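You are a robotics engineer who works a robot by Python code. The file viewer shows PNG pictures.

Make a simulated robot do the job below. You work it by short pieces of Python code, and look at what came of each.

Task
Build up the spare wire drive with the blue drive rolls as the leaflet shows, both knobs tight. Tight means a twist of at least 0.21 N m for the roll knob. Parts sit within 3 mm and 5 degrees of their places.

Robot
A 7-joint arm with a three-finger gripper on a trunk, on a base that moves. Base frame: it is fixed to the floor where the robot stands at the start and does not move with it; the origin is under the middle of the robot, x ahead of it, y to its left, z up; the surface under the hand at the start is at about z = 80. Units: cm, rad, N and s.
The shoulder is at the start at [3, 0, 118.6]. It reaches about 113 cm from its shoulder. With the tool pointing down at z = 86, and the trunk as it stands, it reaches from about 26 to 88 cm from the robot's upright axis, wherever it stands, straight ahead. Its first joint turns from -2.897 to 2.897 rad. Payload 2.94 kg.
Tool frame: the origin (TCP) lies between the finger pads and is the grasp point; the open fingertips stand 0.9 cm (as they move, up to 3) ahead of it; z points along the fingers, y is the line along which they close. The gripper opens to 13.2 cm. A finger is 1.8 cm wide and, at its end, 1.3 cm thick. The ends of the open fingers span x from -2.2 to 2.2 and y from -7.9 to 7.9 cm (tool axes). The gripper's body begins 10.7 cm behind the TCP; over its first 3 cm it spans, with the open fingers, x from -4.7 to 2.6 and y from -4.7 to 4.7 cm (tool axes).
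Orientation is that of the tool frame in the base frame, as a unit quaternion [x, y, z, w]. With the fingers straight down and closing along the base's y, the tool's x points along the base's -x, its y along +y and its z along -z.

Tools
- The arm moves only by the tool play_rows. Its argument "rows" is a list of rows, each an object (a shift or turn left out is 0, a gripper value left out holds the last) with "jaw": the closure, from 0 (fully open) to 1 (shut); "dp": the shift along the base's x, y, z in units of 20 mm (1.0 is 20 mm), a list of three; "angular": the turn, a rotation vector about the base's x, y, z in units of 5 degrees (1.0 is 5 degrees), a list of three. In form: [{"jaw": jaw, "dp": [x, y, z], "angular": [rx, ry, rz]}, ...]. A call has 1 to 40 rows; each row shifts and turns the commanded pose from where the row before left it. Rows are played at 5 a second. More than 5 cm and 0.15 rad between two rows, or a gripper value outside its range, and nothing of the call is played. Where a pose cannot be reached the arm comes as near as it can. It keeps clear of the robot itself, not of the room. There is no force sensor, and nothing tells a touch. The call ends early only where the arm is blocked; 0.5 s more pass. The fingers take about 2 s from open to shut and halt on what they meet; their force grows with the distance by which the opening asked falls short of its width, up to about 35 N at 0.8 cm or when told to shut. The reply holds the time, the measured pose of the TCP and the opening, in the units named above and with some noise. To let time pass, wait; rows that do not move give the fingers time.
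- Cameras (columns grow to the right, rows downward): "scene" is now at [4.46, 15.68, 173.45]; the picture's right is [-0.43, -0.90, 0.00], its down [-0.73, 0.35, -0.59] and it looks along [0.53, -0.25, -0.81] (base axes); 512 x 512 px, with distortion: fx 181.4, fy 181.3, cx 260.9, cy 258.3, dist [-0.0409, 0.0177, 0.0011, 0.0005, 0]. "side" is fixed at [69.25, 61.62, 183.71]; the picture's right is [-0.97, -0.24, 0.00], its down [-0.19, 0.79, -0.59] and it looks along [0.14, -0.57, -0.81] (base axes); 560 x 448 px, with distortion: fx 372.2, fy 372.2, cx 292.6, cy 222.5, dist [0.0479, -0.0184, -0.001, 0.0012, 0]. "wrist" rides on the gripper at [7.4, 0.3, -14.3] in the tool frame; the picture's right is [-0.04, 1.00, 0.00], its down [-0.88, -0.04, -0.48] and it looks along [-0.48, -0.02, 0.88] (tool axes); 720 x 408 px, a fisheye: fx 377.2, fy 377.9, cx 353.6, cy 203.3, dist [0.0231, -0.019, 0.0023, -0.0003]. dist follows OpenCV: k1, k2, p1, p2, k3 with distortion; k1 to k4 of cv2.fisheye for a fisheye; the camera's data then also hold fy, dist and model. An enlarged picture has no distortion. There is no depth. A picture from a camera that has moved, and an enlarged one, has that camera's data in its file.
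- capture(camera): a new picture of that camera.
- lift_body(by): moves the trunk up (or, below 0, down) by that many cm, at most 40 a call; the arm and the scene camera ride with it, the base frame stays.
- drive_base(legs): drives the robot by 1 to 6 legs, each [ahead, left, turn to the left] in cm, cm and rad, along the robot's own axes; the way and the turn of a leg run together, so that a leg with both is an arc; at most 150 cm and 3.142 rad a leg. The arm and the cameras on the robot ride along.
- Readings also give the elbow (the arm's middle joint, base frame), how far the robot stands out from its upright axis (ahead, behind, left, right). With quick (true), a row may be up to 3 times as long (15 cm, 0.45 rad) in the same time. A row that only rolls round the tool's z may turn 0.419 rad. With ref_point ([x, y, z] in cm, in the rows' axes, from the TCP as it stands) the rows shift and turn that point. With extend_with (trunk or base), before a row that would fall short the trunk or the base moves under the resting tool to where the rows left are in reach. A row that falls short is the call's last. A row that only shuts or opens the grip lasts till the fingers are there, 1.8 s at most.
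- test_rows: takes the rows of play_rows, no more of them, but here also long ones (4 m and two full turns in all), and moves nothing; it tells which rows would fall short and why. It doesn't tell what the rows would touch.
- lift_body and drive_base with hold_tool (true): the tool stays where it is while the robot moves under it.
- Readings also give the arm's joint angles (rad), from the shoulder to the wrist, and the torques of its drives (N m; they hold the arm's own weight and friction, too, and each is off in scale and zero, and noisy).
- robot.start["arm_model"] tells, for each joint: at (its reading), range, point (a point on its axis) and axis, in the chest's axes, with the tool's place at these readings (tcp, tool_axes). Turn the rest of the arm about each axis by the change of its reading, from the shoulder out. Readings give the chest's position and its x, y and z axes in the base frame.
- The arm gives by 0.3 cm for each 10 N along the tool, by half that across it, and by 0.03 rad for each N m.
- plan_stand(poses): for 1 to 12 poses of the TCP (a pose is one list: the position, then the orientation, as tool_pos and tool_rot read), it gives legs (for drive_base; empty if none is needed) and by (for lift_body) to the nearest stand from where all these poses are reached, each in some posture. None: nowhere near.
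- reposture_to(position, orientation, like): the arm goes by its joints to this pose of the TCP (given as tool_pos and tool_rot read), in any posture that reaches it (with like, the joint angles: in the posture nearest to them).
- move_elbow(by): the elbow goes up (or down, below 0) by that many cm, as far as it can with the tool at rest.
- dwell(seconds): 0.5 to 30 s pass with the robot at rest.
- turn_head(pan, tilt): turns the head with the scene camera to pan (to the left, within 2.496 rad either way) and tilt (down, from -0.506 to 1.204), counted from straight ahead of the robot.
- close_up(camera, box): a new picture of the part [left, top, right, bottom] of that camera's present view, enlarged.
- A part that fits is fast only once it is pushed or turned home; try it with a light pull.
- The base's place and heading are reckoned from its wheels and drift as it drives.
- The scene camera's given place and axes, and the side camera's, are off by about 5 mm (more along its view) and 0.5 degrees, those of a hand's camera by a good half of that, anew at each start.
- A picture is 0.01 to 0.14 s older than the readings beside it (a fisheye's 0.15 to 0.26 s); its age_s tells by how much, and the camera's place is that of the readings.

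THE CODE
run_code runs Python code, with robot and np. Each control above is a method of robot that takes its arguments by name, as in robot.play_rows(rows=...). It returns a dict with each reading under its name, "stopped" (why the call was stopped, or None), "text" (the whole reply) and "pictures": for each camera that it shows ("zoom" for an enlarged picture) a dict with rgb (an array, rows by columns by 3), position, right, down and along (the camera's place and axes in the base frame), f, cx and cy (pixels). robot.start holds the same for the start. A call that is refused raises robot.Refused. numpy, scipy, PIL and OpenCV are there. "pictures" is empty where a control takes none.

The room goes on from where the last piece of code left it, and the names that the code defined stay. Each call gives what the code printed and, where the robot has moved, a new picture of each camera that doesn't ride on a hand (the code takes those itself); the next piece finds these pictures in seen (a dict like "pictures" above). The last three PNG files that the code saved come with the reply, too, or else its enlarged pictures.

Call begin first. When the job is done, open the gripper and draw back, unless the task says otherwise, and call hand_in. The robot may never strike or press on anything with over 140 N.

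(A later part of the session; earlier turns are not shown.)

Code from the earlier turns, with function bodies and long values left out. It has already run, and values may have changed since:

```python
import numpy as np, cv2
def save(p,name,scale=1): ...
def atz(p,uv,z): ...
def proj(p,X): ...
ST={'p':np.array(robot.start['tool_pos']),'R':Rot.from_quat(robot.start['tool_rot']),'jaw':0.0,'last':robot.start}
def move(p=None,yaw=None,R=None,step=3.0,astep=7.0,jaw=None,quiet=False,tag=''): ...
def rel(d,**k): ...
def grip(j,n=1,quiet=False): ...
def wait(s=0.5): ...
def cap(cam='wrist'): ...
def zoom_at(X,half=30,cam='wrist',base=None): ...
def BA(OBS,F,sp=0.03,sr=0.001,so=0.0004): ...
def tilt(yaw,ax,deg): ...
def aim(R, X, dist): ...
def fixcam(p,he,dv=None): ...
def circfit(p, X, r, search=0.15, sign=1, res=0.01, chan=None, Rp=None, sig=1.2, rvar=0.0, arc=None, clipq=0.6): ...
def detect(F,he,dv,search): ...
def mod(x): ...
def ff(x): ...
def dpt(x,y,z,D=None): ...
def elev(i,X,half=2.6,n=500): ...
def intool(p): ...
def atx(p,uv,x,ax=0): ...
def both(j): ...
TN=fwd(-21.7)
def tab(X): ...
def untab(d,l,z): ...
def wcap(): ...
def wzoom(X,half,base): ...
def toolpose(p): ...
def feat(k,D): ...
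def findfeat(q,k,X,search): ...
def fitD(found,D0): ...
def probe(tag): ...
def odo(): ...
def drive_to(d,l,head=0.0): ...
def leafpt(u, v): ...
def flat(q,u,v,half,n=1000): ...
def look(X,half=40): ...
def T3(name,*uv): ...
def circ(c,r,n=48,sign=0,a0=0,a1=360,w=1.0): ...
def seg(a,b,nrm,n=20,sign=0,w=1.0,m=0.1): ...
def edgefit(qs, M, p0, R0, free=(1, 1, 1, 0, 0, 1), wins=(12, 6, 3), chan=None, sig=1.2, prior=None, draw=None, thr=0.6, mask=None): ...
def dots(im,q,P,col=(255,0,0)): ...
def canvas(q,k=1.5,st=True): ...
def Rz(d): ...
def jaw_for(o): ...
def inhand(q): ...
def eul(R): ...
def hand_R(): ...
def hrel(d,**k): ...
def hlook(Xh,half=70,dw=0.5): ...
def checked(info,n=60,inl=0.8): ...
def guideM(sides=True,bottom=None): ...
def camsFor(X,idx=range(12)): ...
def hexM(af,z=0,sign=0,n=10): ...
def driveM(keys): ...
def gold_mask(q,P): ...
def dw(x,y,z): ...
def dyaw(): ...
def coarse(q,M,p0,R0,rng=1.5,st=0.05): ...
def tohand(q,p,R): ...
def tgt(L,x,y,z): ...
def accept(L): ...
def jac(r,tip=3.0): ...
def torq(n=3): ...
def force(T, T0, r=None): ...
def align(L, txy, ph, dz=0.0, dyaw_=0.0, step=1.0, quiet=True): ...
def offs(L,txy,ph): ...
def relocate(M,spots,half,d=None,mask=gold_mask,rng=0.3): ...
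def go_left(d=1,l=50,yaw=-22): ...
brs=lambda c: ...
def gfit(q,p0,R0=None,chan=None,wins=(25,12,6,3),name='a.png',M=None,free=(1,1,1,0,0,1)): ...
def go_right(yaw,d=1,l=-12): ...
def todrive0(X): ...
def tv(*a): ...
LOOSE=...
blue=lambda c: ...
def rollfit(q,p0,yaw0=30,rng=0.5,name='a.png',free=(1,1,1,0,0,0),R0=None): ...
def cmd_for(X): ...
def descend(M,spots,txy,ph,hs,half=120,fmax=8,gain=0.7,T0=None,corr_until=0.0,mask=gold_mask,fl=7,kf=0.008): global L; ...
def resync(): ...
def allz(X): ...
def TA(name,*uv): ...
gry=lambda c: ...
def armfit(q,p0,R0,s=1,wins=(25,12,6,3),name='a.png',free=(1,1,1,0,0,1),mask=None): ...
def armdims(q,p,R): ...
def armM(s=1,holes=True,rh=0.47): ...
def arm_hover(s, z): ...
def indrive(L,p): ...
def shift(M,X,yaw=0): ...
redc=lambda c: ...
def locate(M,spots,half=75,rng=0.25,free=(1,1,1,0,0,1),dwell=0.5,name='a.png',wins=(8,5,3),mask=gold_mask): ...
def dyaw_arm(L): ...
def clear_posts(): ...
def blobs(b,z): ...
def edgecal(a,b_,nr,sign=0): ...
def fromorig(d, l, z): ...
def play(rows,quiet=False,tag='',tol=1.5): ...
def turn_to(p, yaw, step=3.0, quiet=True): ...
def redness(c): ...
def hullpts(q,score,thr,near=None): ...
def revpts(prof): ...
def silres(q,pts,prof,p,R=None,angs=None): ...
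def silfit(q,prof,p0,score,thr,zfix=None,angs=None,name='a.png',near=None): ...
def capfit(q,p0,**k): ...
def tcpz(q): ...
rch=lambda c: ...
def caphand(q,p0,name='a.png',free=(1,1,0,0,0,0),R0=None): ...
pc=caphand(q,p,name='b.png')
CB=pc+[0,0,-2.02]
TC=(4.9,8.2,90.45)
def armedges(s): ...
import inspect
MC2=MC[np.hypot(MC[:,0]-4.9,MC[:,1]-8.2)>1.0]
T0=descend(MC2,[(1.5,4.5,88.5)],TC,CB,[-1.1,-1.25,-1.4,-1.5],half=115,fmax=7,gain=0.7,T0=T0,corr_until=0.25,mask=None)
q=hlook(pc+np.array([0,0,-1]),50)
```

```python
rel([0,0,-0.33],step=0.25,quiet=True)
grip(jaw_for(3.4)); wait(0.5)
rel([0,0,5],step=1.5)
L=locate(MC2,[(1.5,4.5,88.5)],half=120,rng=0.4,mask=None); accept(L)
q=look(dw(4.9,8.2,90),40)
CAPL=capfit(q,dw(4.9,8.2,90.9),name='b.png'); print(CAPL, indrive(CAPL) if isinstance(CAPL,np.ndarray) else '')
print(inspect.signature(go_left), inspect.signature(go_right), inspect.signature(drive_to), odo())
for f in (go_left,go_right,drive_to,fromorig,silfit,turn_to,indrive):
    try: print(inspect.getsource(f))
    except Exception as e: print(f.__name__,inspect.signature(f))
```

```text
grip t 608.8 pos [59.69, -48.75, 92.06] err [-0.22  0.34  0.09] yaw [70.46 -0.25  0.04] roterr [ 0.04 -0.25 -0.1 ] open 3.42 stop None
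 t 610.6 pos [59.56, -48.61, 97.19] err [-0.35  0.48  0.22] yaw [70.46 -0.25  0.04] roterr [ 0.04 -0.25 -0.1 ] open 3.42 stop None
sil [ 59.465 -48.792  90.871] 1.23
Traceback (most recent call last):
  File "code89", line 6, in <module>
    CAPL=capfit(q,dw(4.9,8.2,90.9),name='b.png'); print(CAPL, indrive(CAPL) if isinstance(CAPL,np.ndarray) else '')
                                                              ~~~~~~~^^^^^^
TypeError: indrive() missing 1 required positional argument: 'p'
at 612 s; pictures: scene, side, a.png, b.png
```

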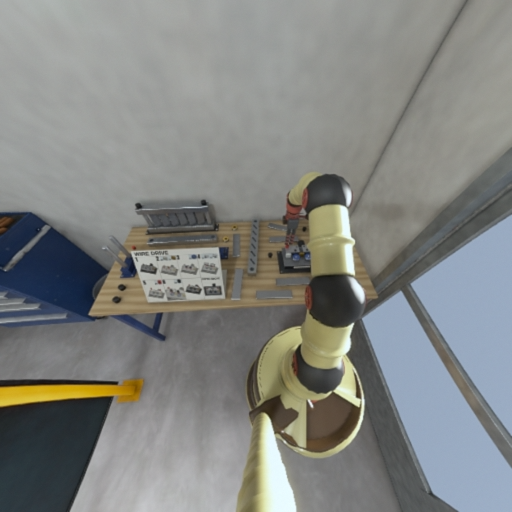

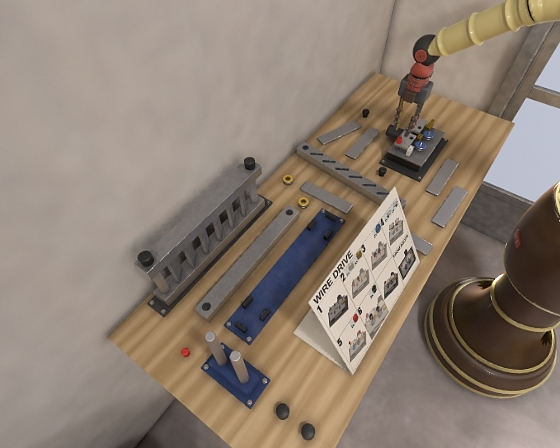

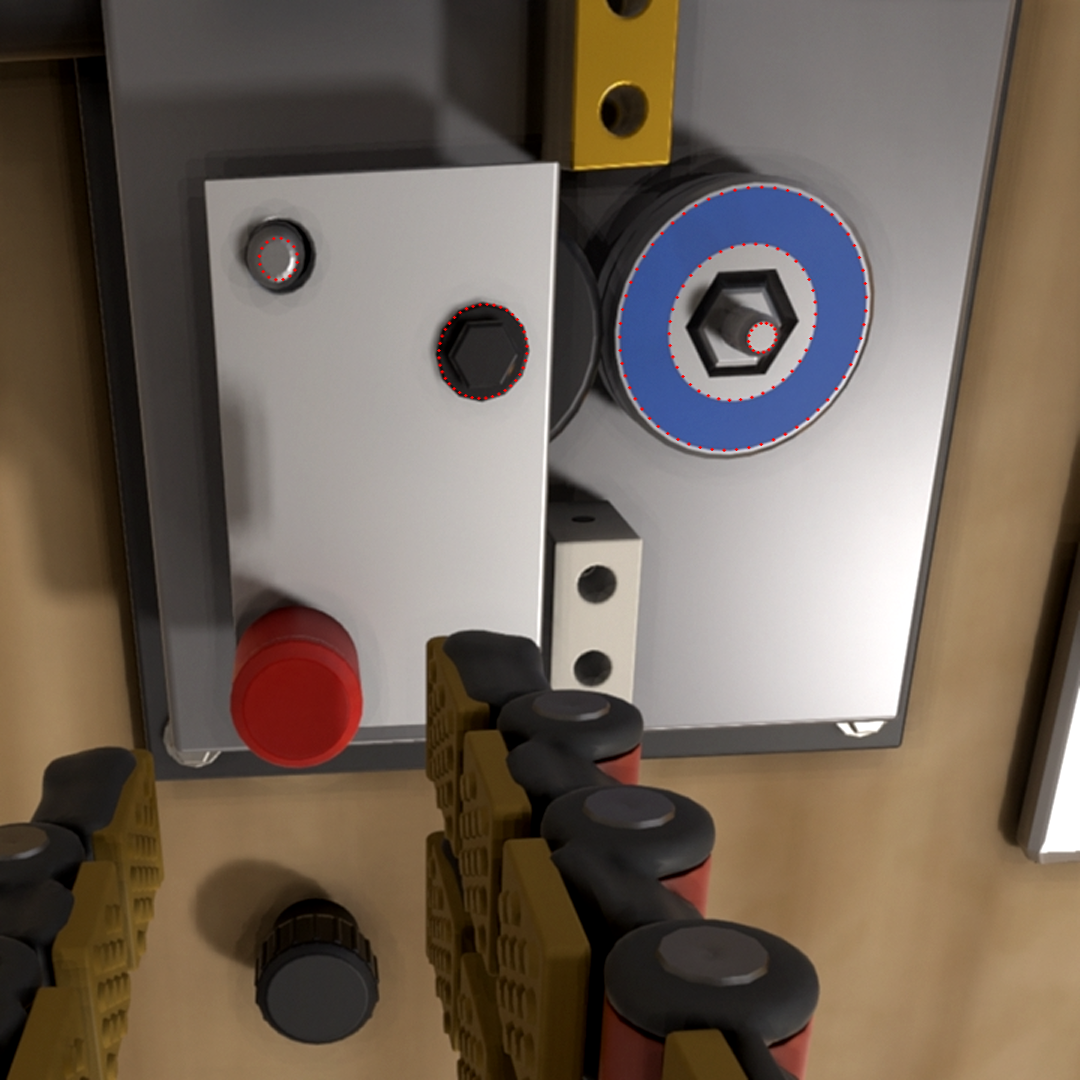

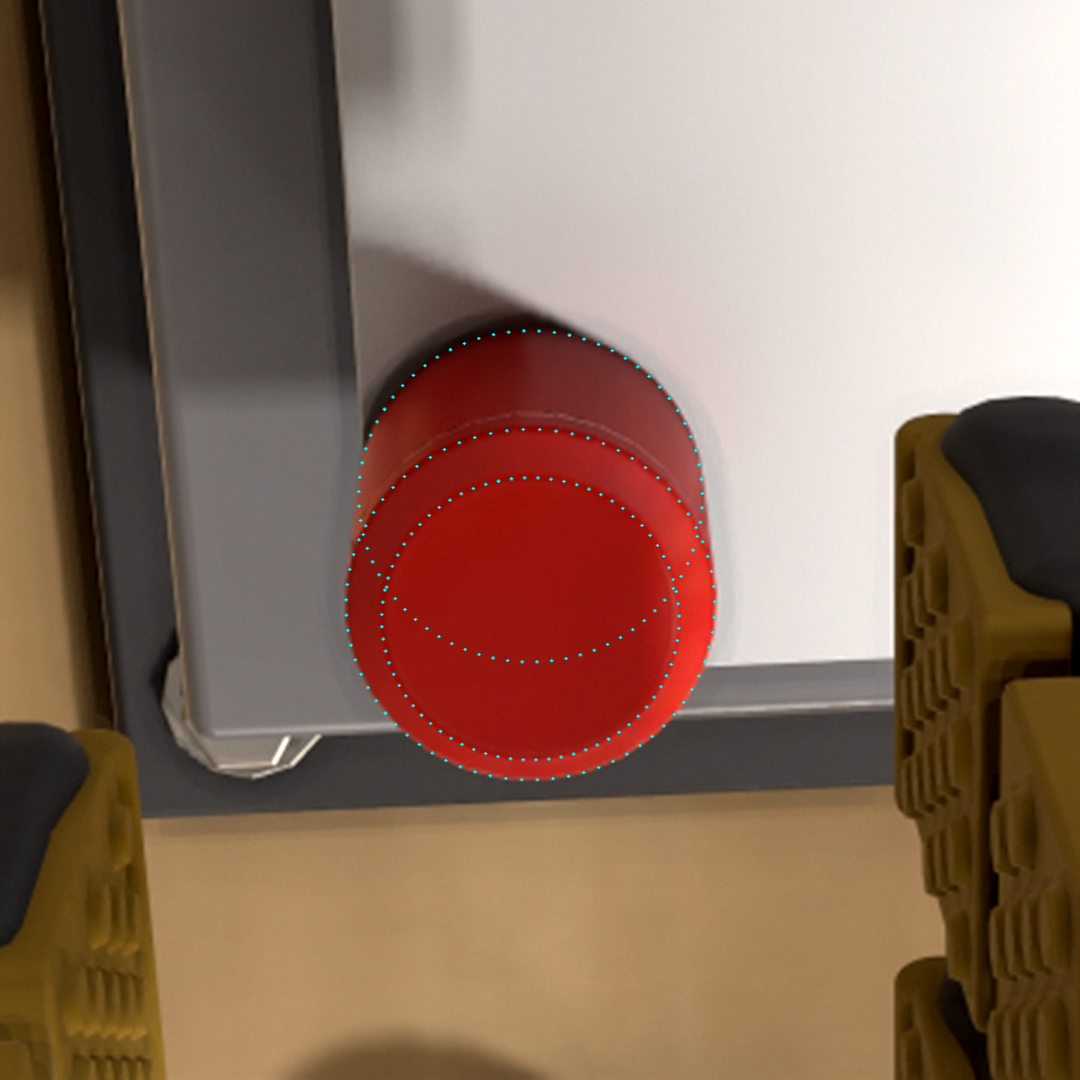

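```python
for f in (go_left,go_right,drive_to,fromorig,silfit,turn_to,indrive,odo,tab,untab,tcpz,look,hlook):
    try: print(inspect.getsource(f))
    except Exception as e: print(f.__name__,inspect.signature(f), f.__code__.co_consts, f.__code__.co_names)
print(odo(), tab(ST['p']), LOOSE)
print(fromorig(83.3,74.2,82), untab(83.3,74.2,82))
```

```text
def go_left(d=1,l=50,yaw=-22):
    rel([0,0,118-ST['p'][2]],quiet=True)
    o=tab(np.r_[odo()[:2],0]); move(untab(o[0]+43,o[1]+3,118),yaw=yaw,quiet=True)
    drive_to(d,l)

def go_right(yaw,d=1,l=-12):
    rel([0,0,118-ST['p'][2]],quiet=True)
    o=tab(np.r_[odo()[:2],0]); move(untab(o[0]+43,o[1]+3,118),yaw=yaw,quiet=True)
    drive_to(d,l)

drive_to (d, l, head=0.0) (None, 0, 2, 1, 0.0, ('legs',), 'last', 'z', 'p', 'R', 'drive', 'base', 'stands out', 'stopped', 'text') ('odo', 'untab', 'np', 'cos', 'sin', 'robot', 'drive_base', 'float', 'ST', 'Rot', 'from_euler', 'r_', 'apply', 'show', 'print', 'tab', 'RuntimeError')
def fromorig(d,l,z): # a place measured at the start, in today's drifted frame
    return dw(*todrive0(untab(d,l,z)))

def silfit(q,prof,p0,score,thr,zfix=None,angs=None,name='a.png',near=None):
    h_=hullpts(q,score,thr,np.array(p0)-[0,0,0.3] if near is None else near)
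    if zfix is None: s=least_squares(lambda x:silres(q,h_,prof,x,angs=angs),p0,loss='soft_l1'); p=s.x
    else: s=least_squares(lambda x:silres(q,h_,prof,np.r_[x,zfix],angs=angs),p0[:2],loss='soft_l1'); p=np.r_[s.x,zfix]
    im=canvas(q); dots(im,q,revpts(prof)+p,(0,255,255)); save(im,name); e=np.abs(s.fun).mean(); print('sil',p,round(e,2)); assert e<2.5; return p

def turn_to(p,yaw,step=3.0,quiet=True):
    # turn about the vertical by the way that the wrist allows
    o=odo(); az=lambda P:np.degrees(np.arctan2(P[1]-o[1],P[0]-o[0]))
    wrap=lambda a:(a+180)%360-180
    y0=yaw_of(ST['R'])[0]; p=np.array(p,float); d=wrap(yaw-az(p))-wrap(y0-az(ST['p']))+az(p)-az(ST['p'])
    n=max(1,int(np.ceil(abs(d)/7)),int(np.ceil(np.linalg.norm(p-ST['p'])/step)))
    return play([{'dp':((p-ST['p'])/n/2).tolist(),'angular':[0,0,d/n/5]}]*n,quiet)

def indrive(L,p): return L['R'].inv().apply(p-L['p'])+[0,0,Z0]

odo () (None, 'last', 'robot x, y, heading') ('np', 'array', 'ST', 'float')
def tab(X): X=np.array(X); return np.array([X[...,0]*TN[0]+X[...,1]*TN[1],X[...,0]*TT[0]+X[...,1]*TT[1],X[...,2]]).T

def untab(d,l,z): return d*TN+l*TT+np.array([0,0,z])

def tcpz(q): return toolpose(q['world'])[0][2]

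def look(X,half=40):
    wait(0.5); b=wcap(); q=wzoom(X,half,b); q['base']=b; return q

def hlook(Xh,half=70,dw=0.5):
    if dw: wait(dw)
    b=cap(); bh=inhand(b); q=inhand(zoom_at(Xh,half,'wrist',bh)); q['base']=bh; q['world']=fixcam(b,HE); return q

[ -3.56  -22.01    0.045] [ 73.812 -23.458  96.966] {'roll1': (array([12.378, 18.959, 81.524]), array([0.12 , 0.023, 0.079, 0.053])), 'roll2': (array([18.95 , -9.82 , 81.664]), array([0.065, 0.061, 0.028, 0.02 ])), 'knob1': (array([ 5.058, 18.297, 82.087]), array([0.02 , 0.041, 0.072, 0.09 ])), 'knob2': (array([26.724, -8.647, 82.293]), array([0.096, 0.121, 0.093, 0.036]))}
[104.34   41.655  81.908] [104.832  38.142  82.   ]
at 612 s; pictures: none, as the robot has not moved
```

```python
print('cap in drive',indrive(L,CAPL))
go_left(4,52)
print(tab(ST['p']))
```

```text
cap in drive [ 4.962  8.262 90.963]
drive t 621.5 pos [64.01, 35.56, 118.03] err [0.37 1.21 0.03] yaw [-22.26  -0.02  -0.47] roterr [-0.47 -0.02  0.03] open 3.42 stop None
base [22.64 47.67  0.04] [ 3.41  52.663  0.   ] [46.2, 29.2, 27.7, 27.0]
[ 46.424  55.448 118.   ]
at 622 s; pictures: scene, side
```

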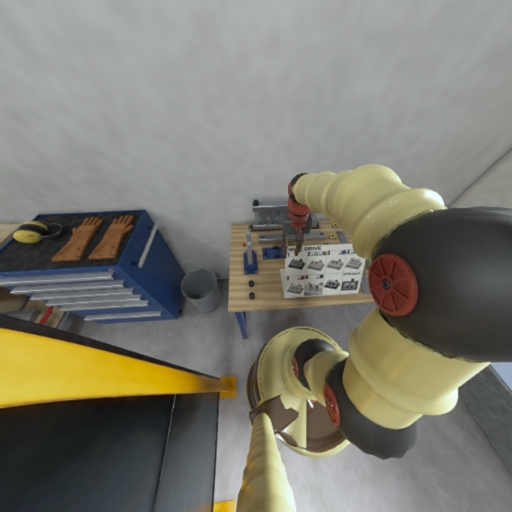

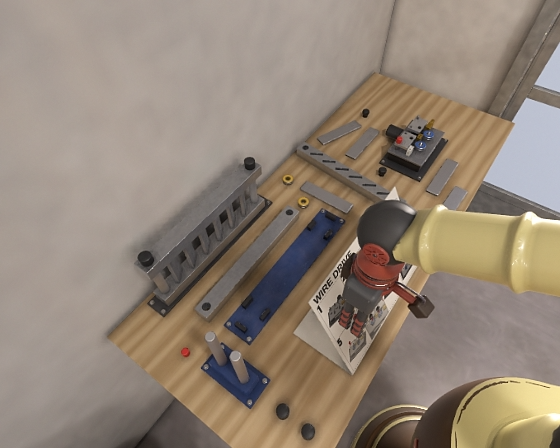

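```python
s=cap('scene') if 'camera' in inspect.signature(cap).parameters or True else None
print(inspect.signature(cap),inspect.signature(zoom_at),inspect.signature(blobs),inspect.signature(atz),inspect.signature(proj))
q=zoom_at(untab(70,72,85),45,'scene',s)
im=canvas(q)
dots(im,q,np.array([untab(83.3,74.2,82),untab(71.7,70.9,105.2),untab(64.7,70.9,105.2),untab(38,80,80),untab(38,70,80),untab(38,60,80)]),(0,255,255))
save(im,'a.png')
rgb=q['rgb'].astype(float); m=(rgb[...,0]>1.8*rgb[...,1])&(rgb[...,0]>1.8*rgb[...,2])&(rgb[...,0]>90)
import scipy.ndimage as ni
lab,n=ni.label(m)
for i in range(1,n+1):
    yy,xx=np.nonzero(lab==i)
    if len(xx)>20: print(len(xx),xx.mean(),yy.mean(),tab(atz(q,(xx.mean(),yy.mean()),81.3)))
```

```text
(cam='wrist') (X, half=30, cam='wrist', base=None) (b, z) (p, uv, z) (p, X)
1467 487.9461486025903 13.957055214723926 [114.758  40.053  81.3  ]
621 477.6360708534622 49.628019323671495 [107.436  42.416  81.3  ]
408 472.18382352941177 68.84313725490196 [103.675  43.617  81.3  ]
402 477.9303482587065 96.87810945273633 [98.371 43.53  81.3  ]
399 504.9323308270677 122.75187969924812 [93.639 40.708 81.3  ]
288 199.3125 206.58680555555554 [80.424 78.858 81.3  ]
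at 622 s; pictures: a.png
```

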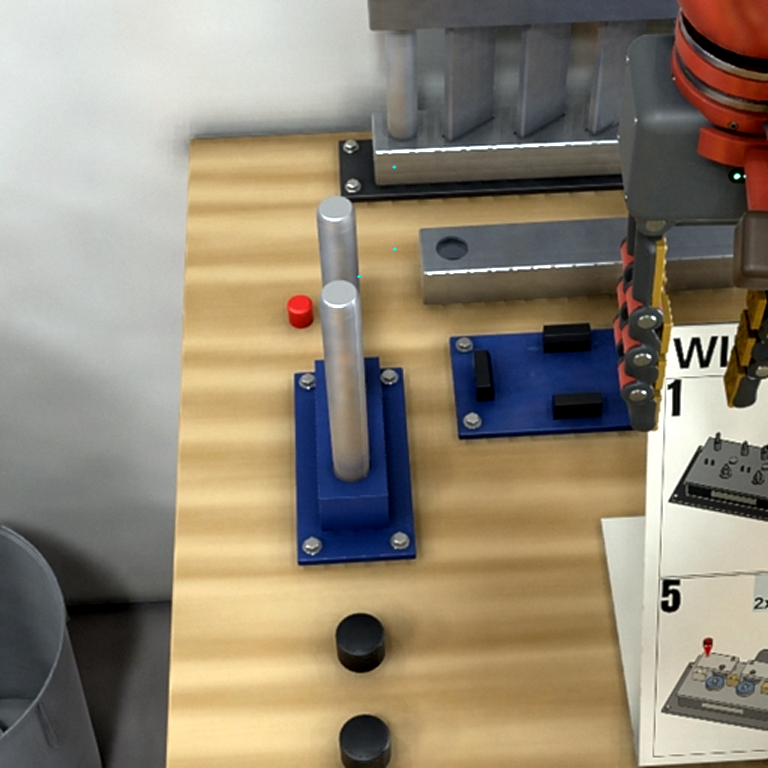

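```python
TY=np.degrees(np.arctan2(TN[1],TN[0])); print(TY)
drive_to(7.5,55)
C1=untab(80.4,78.9,82)
move(untab(60,70,120),yaw=TY-40,quiet=True)
turn_to(C1+[0,0,36],TY-135,quiet=False)
print(ST['last']['joint angles'],ST['last']['elbow'])
wait(0.5); b=wcap(); im=canvas(b); 
dots(im,b,np.array([C1,untab(69.3,75.3,105.2),untab(62.3,75.3,105.2)]),(0,255,255)); save(im,'a.png')
```

```text
-21.7
drive t 623.2 pos [68.45, 36.06, 118.07] err [-0.3   0.45  0.07] yaw [-22.37  -0.02  -0.47] roterr [-0.47 -0.02 -0.32] open 3.42 stop None
base [27.7   48.76   0.044] [ 7.708 55.546  0.   ] [46.1, 29.3, 27.4, 27.0]
 t 628.8 pos [103.74, 44.12, 118.19] err [-0.14  0.54  0.19] yaw [-157.16    0.49    0.13] roterr [ 0.13  0.5  -0.46] open 3.42 stop None
[0.106, 0.571, 0.244, 0.965, 0.002, 1.365, 2.676] [61.94, 46.85, 150.13]
at 629 s; pictures: scene, side, a.png
```

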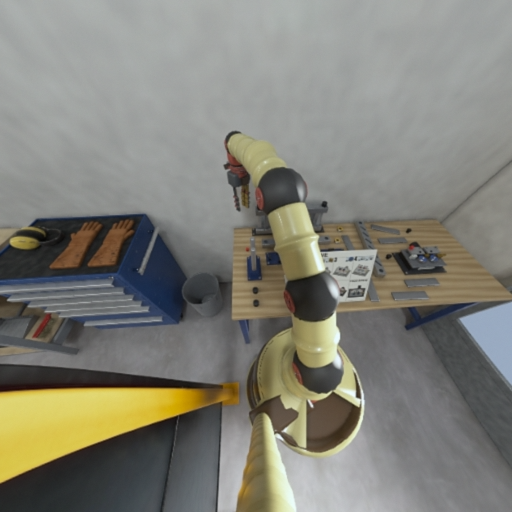

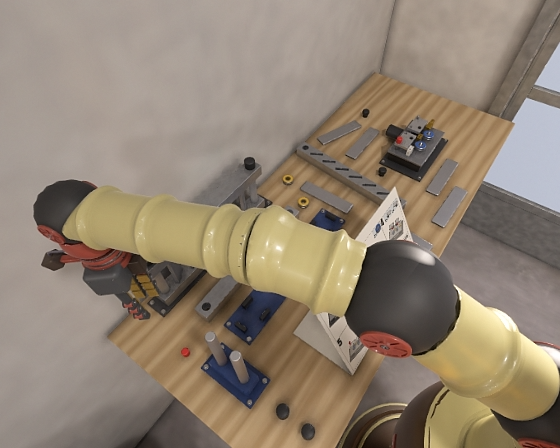

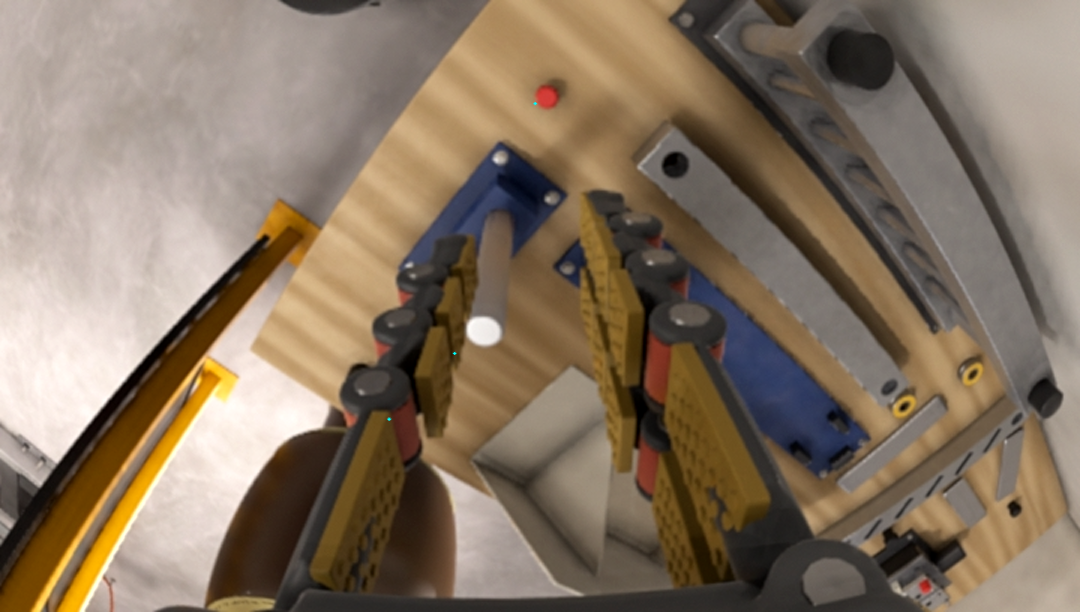

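```python
for nm,uv,z in [('cap',(546,97),81.5),('post',(484,331),105.2),('louvre base corner',(668,20),80.5),('louvre knob',(858,57),103),('louvre knob',(858,57),100),('louvre top corner',(795,48),100),('bar corner',(670,122),84)]:
    X=atz(b,(uv[0]/1.5,uv[1]/1.5),z); print(nm,tab(X))
q=look(atz(b,(546/1.5,97/1.5),81.5),25)
C1=capfit(q,atz(b,(546/1.5,97/1.5),82),zfix=82.0); print(tab(C1))
```

```text
cap [81.43  78.459 81.5  ]
post [ 71.637  74.939 105.2  ]
louvre base corner [94.197 75.332 80.5  ]
louvre knob [ 97.725  70.359 103.   ]
louvre knob [ 98.916  68.949 100.   ]
louvre top corner [ 95.833  72.235 100.   ]
bar corner [87.523 69.454 84.   ]
sil [104.683  42.659  82.   ] 0.35
[81.491 78.342 82.   ]
at 630 s; pictures: scene, side, a.png
```

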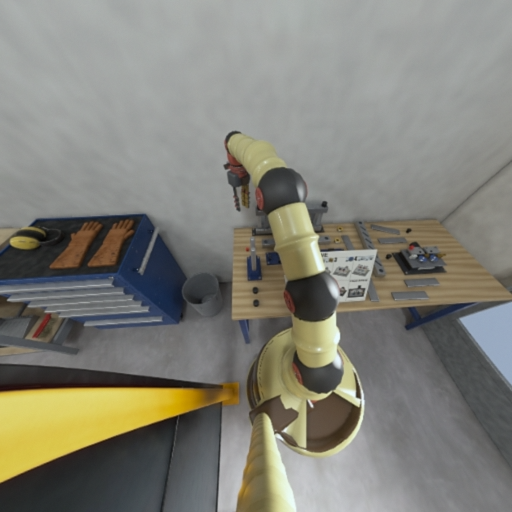

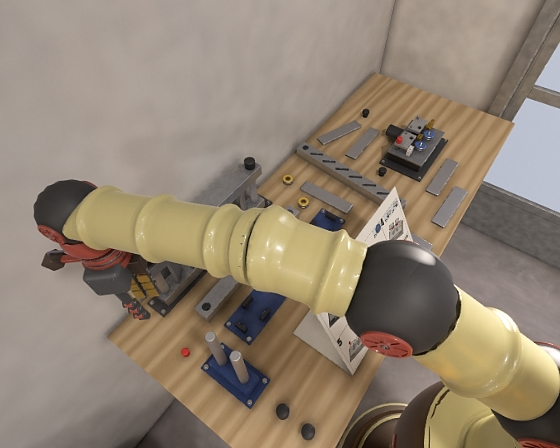

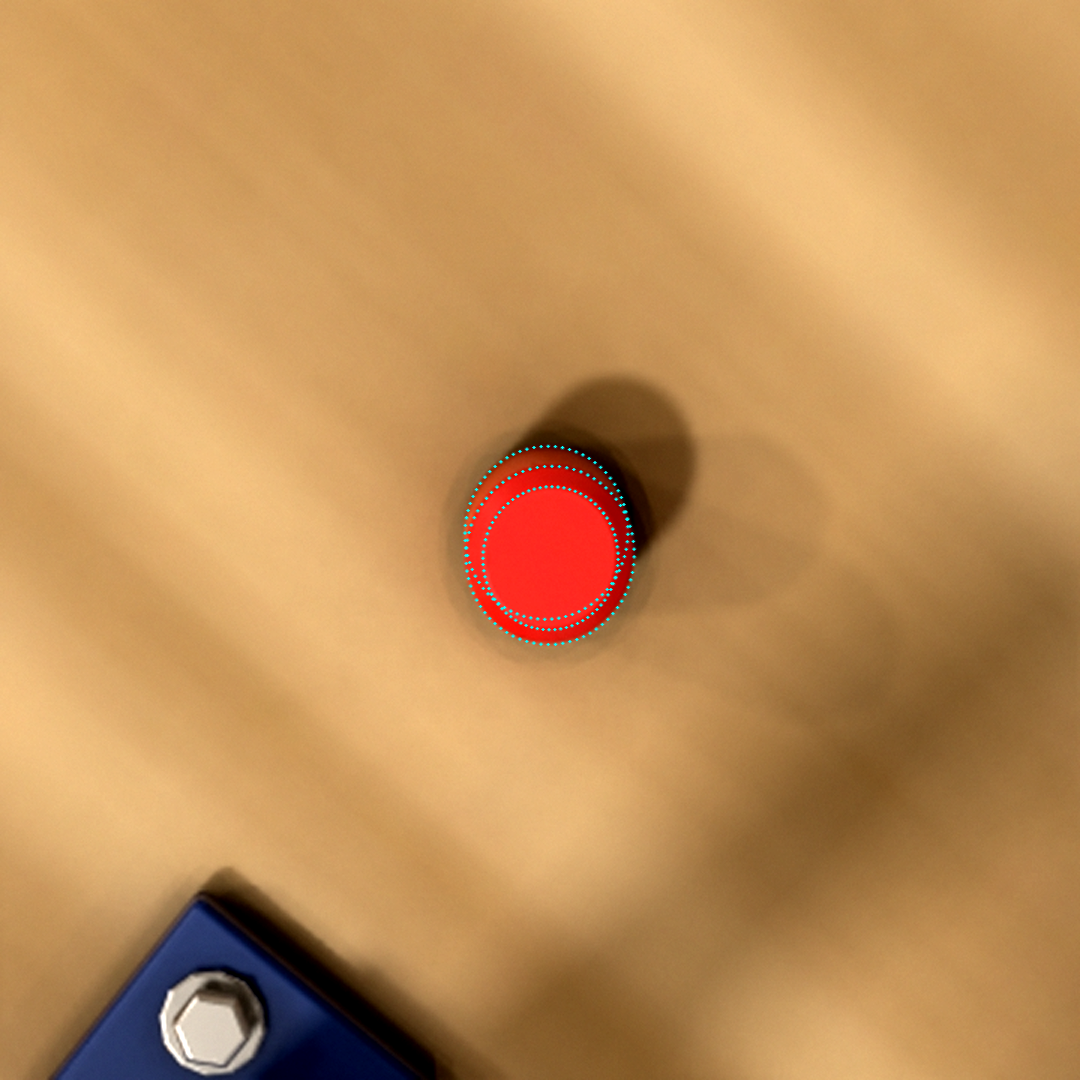

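```python
move(np.r_[C1[:2],108],quiet=True)
wait(0.5); b2=wcap(); im=canvas(b2); dots(im,b2,np.array([C1,untab(71.6,74.9,105.2)]),(0,255,255)); save(im,'a.png')
move(np.r_[C1[:2],96],quiet=False)
q=look(C1,30); C1=capfit(q,C1,zfix=82.0,name='b.png'); print(tab(C1))
z=zoom_at(C1+np.array([0,0,18]),70,'side',cap('side')); save(canvas(z),'c.png')
```

```text
t 633.1 pos [104.5, 43.08, 96.02] err [-0.18  0.42  0.02] yaw [-157.04    0.38    0.16] roterr [ 0.16  0.38 -0.34] open 3.42 stop None
sil [104.592  42.79   82.   ] 0.55
[81.359 78.43  82.   ]
at 634 s; pictures: scene, side, a.png, b.png, c.png
```

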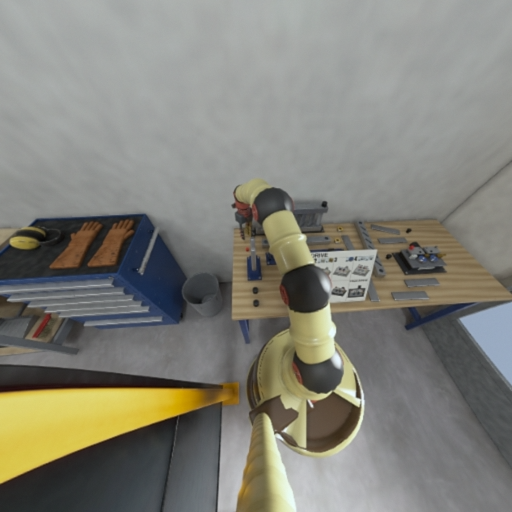

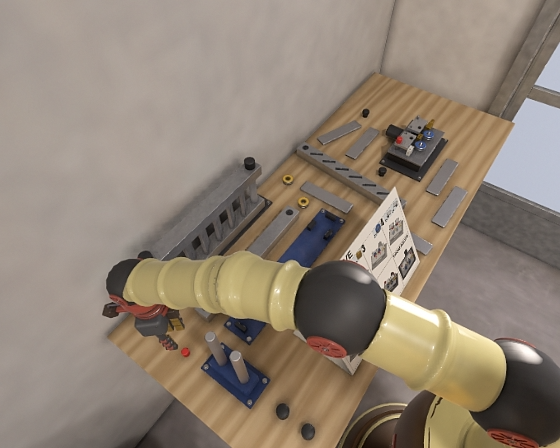

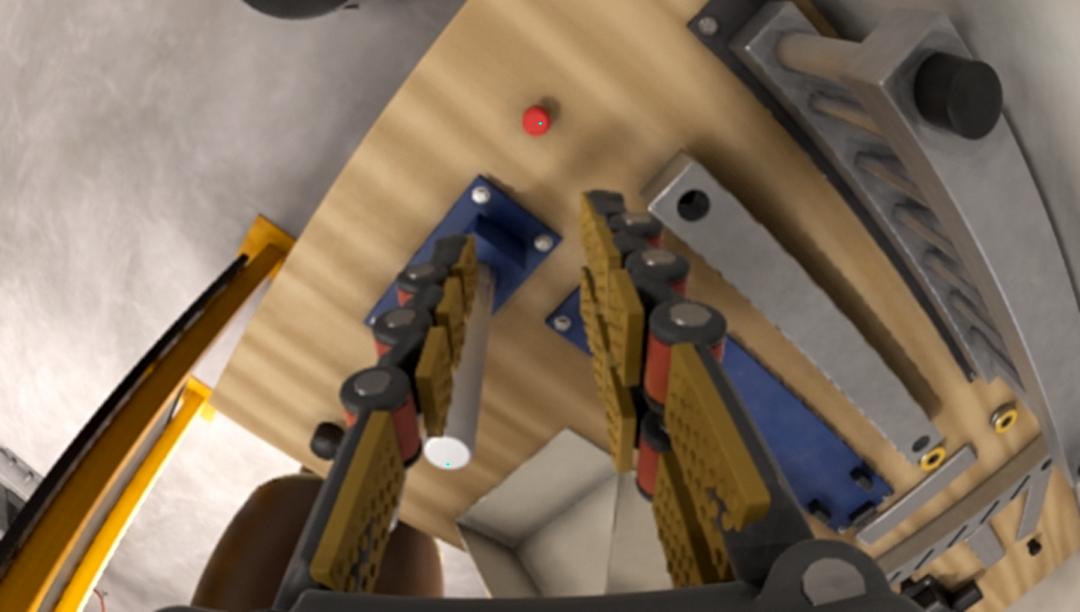

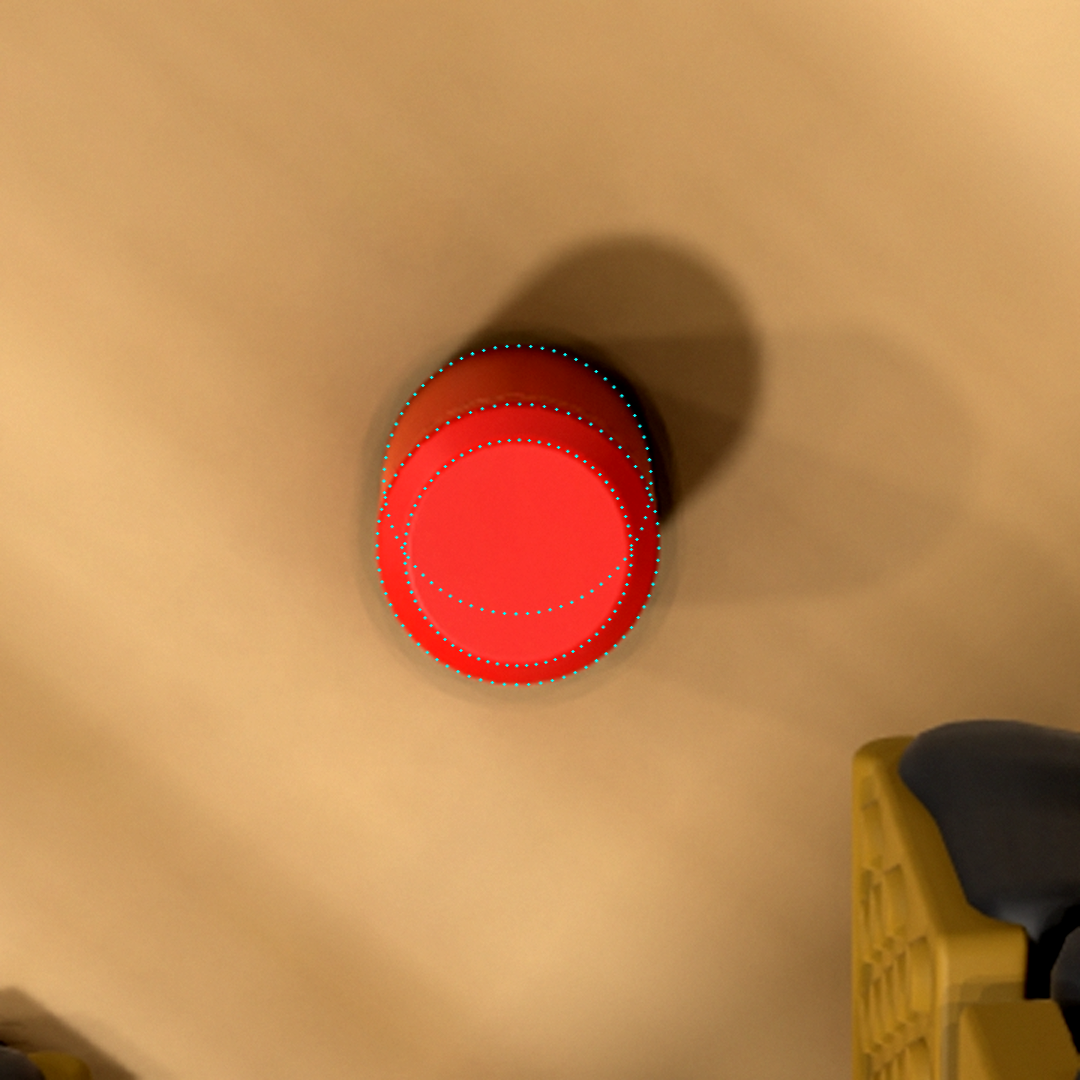

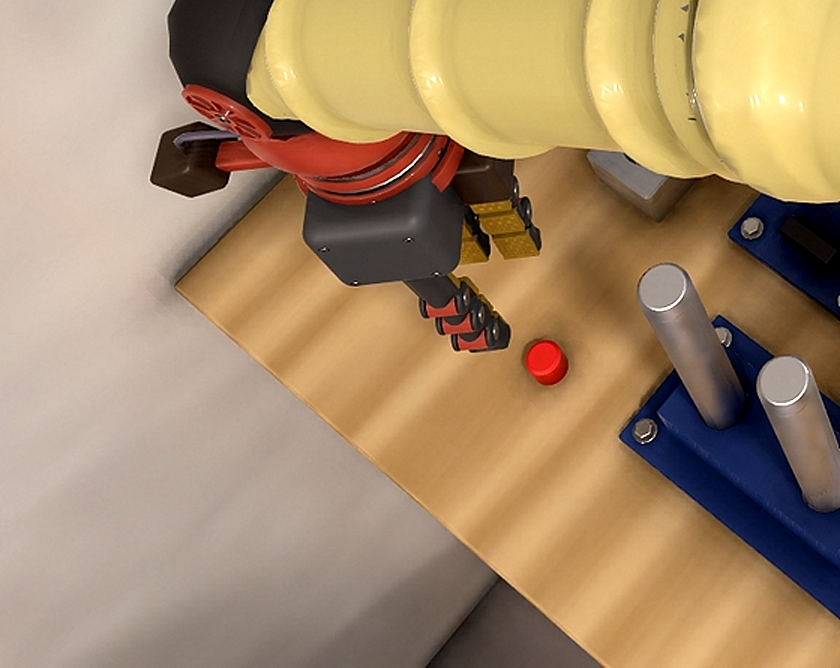

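```python
def capstep(want,zoomh=45,name='a.png',p0=None):
    q=hlook(p0+np.array([0,0,-1]),zoomh)
    p=capfit(q,p0,name=name)
    print('cap in hand',p,'tcpz',tcpz(q),'-> cap top',tcpz(q)+p[2])
    return p,q
T00=torq(2)
move(np.r_[C1[:2]+(ST['p'][:2]-np.array(ST['last']['tool_pos'][:2])),88],quiet=True)
p,q=capstep(None,p0=np.array([0,0,-6.0]))
d=hand_R().apply([p[0]+0.08,p[1]-0.02,0]); d[2]=-2.4
rel(d,step=1.0,quiet=True)
p,q=capstep(None,p0=np.array([-0.08,0,p[2]+2.4]),name='b.png')
z=zoom_at(C1+np.array([0,0,18]),70,'side',cap('side')); save(canvas(z),'c.png')
```

```text
sil [-0.165  0.072 -6.005] 0.47
cap in hand [-0.165  0.072 -6.005] tcpz 88.30561309082029 -> cap top 82.30064573176726
sil [-0.02   0.079 -3.637] 0.43
cap in hand [-0.02   0.079 -3.637] tcpz 85.75124488631145 -> cap top 82.11429202309441
at 638 s; pictures: scene, side, a.png, b.png, c.png
```

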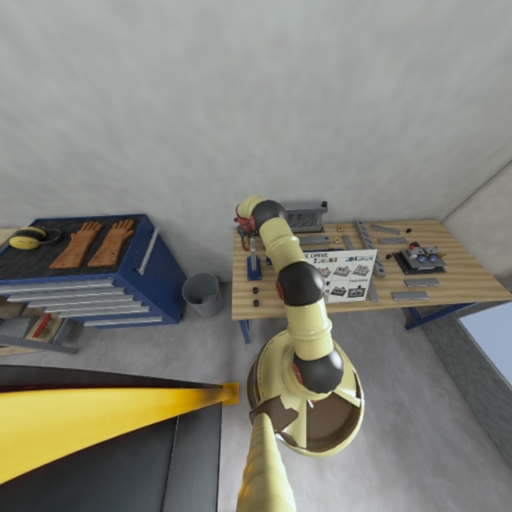

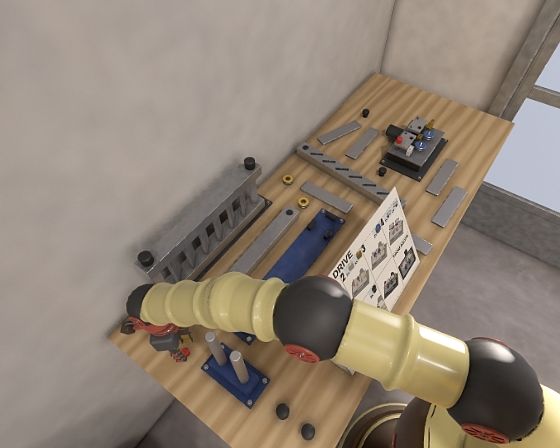

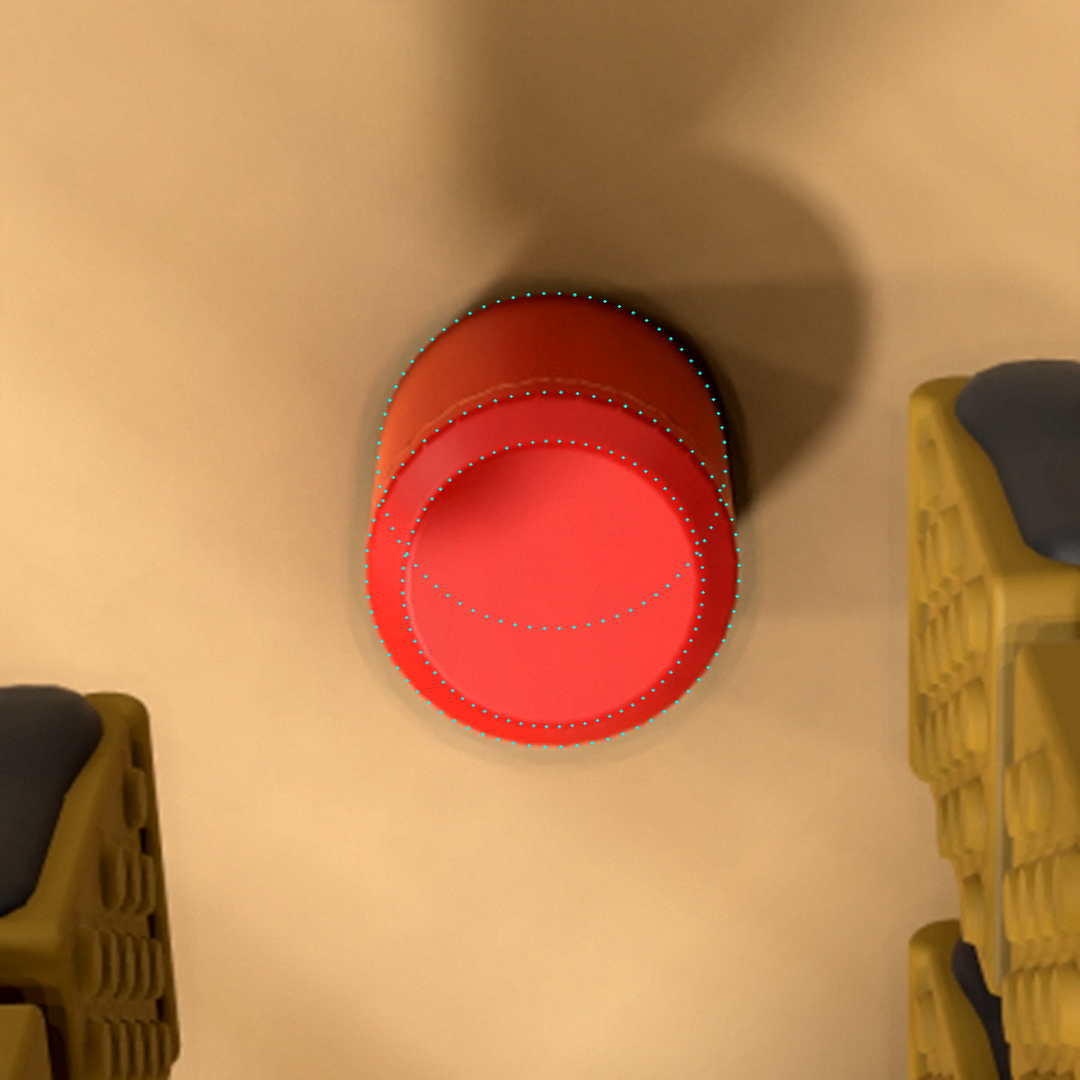

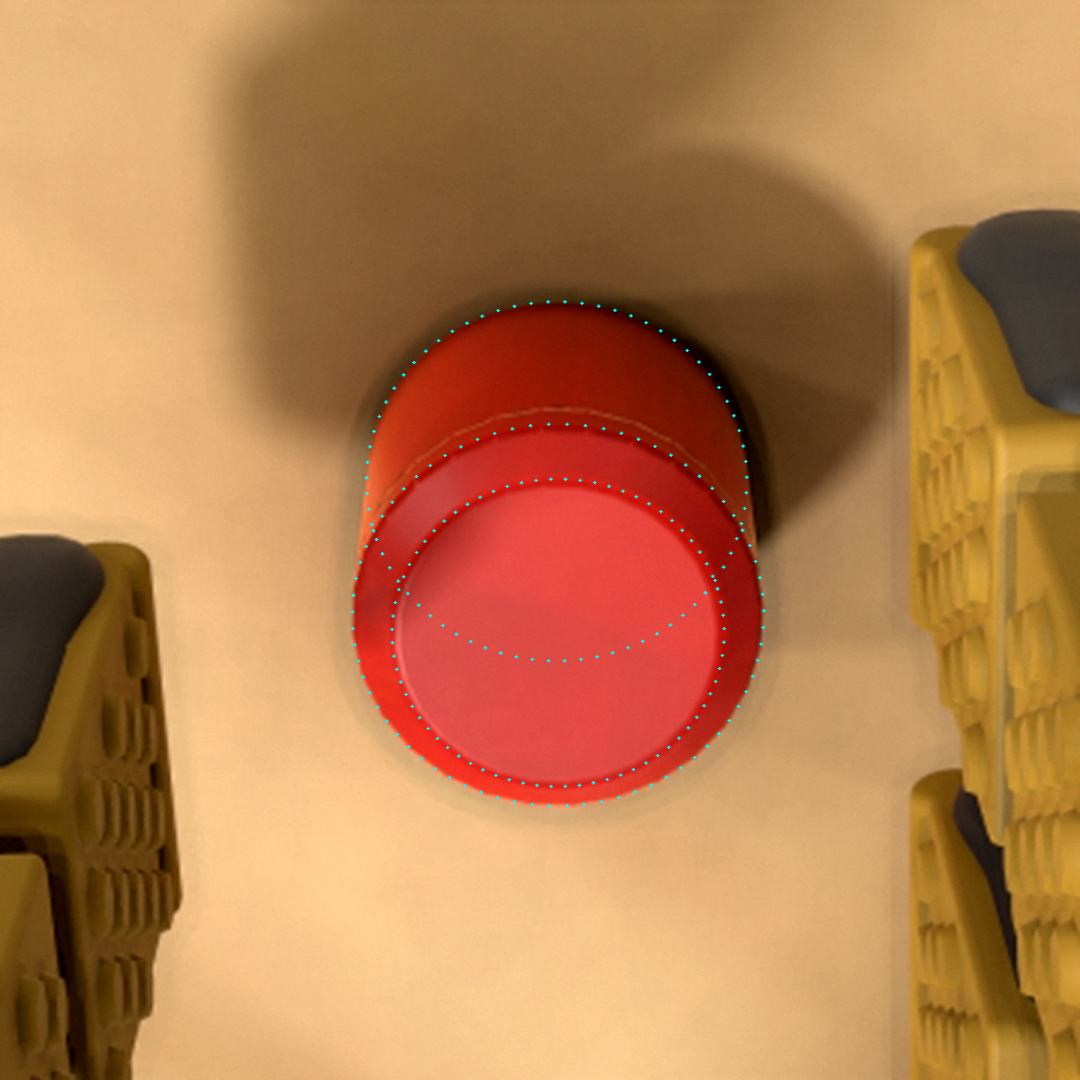

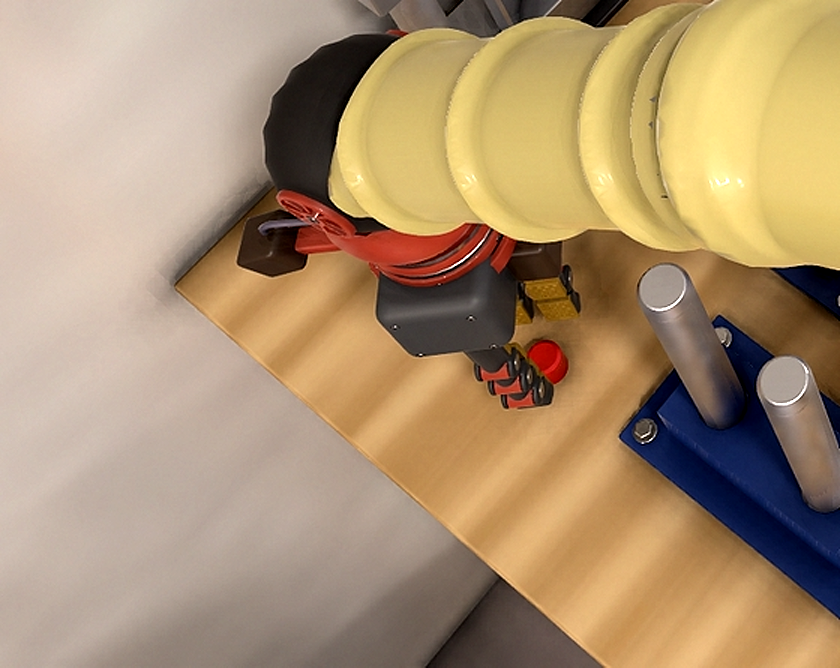

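```python
d=hand_R().apply([p[0]+0.06,p[1]-0.02,0]); d[2]=-2.3
rel(d,step=0.6,quiet=True)
p,q=capstep(None,p0=np.array([-0.06,0,p[2]+2.3]),name='a.png',zoomh=50)
pp=caphand(q,p,name='b.png',free=(1,1,1,0,0,0))
```

```text
sil [-0.042 -0.012 -1.206] 0.63
cap in hand [-0.042 -0.012 -1.206] tcpz 83.38917795890262 -> cap top 82.18271648999571
cap [-0.011 -0.012 -1.268] [ 0.  0. -0.] {'n': 60, 'med': 0.21, 'inl': 0.98}
at 640 s; pictures: scene, side, a.png, b.png
```

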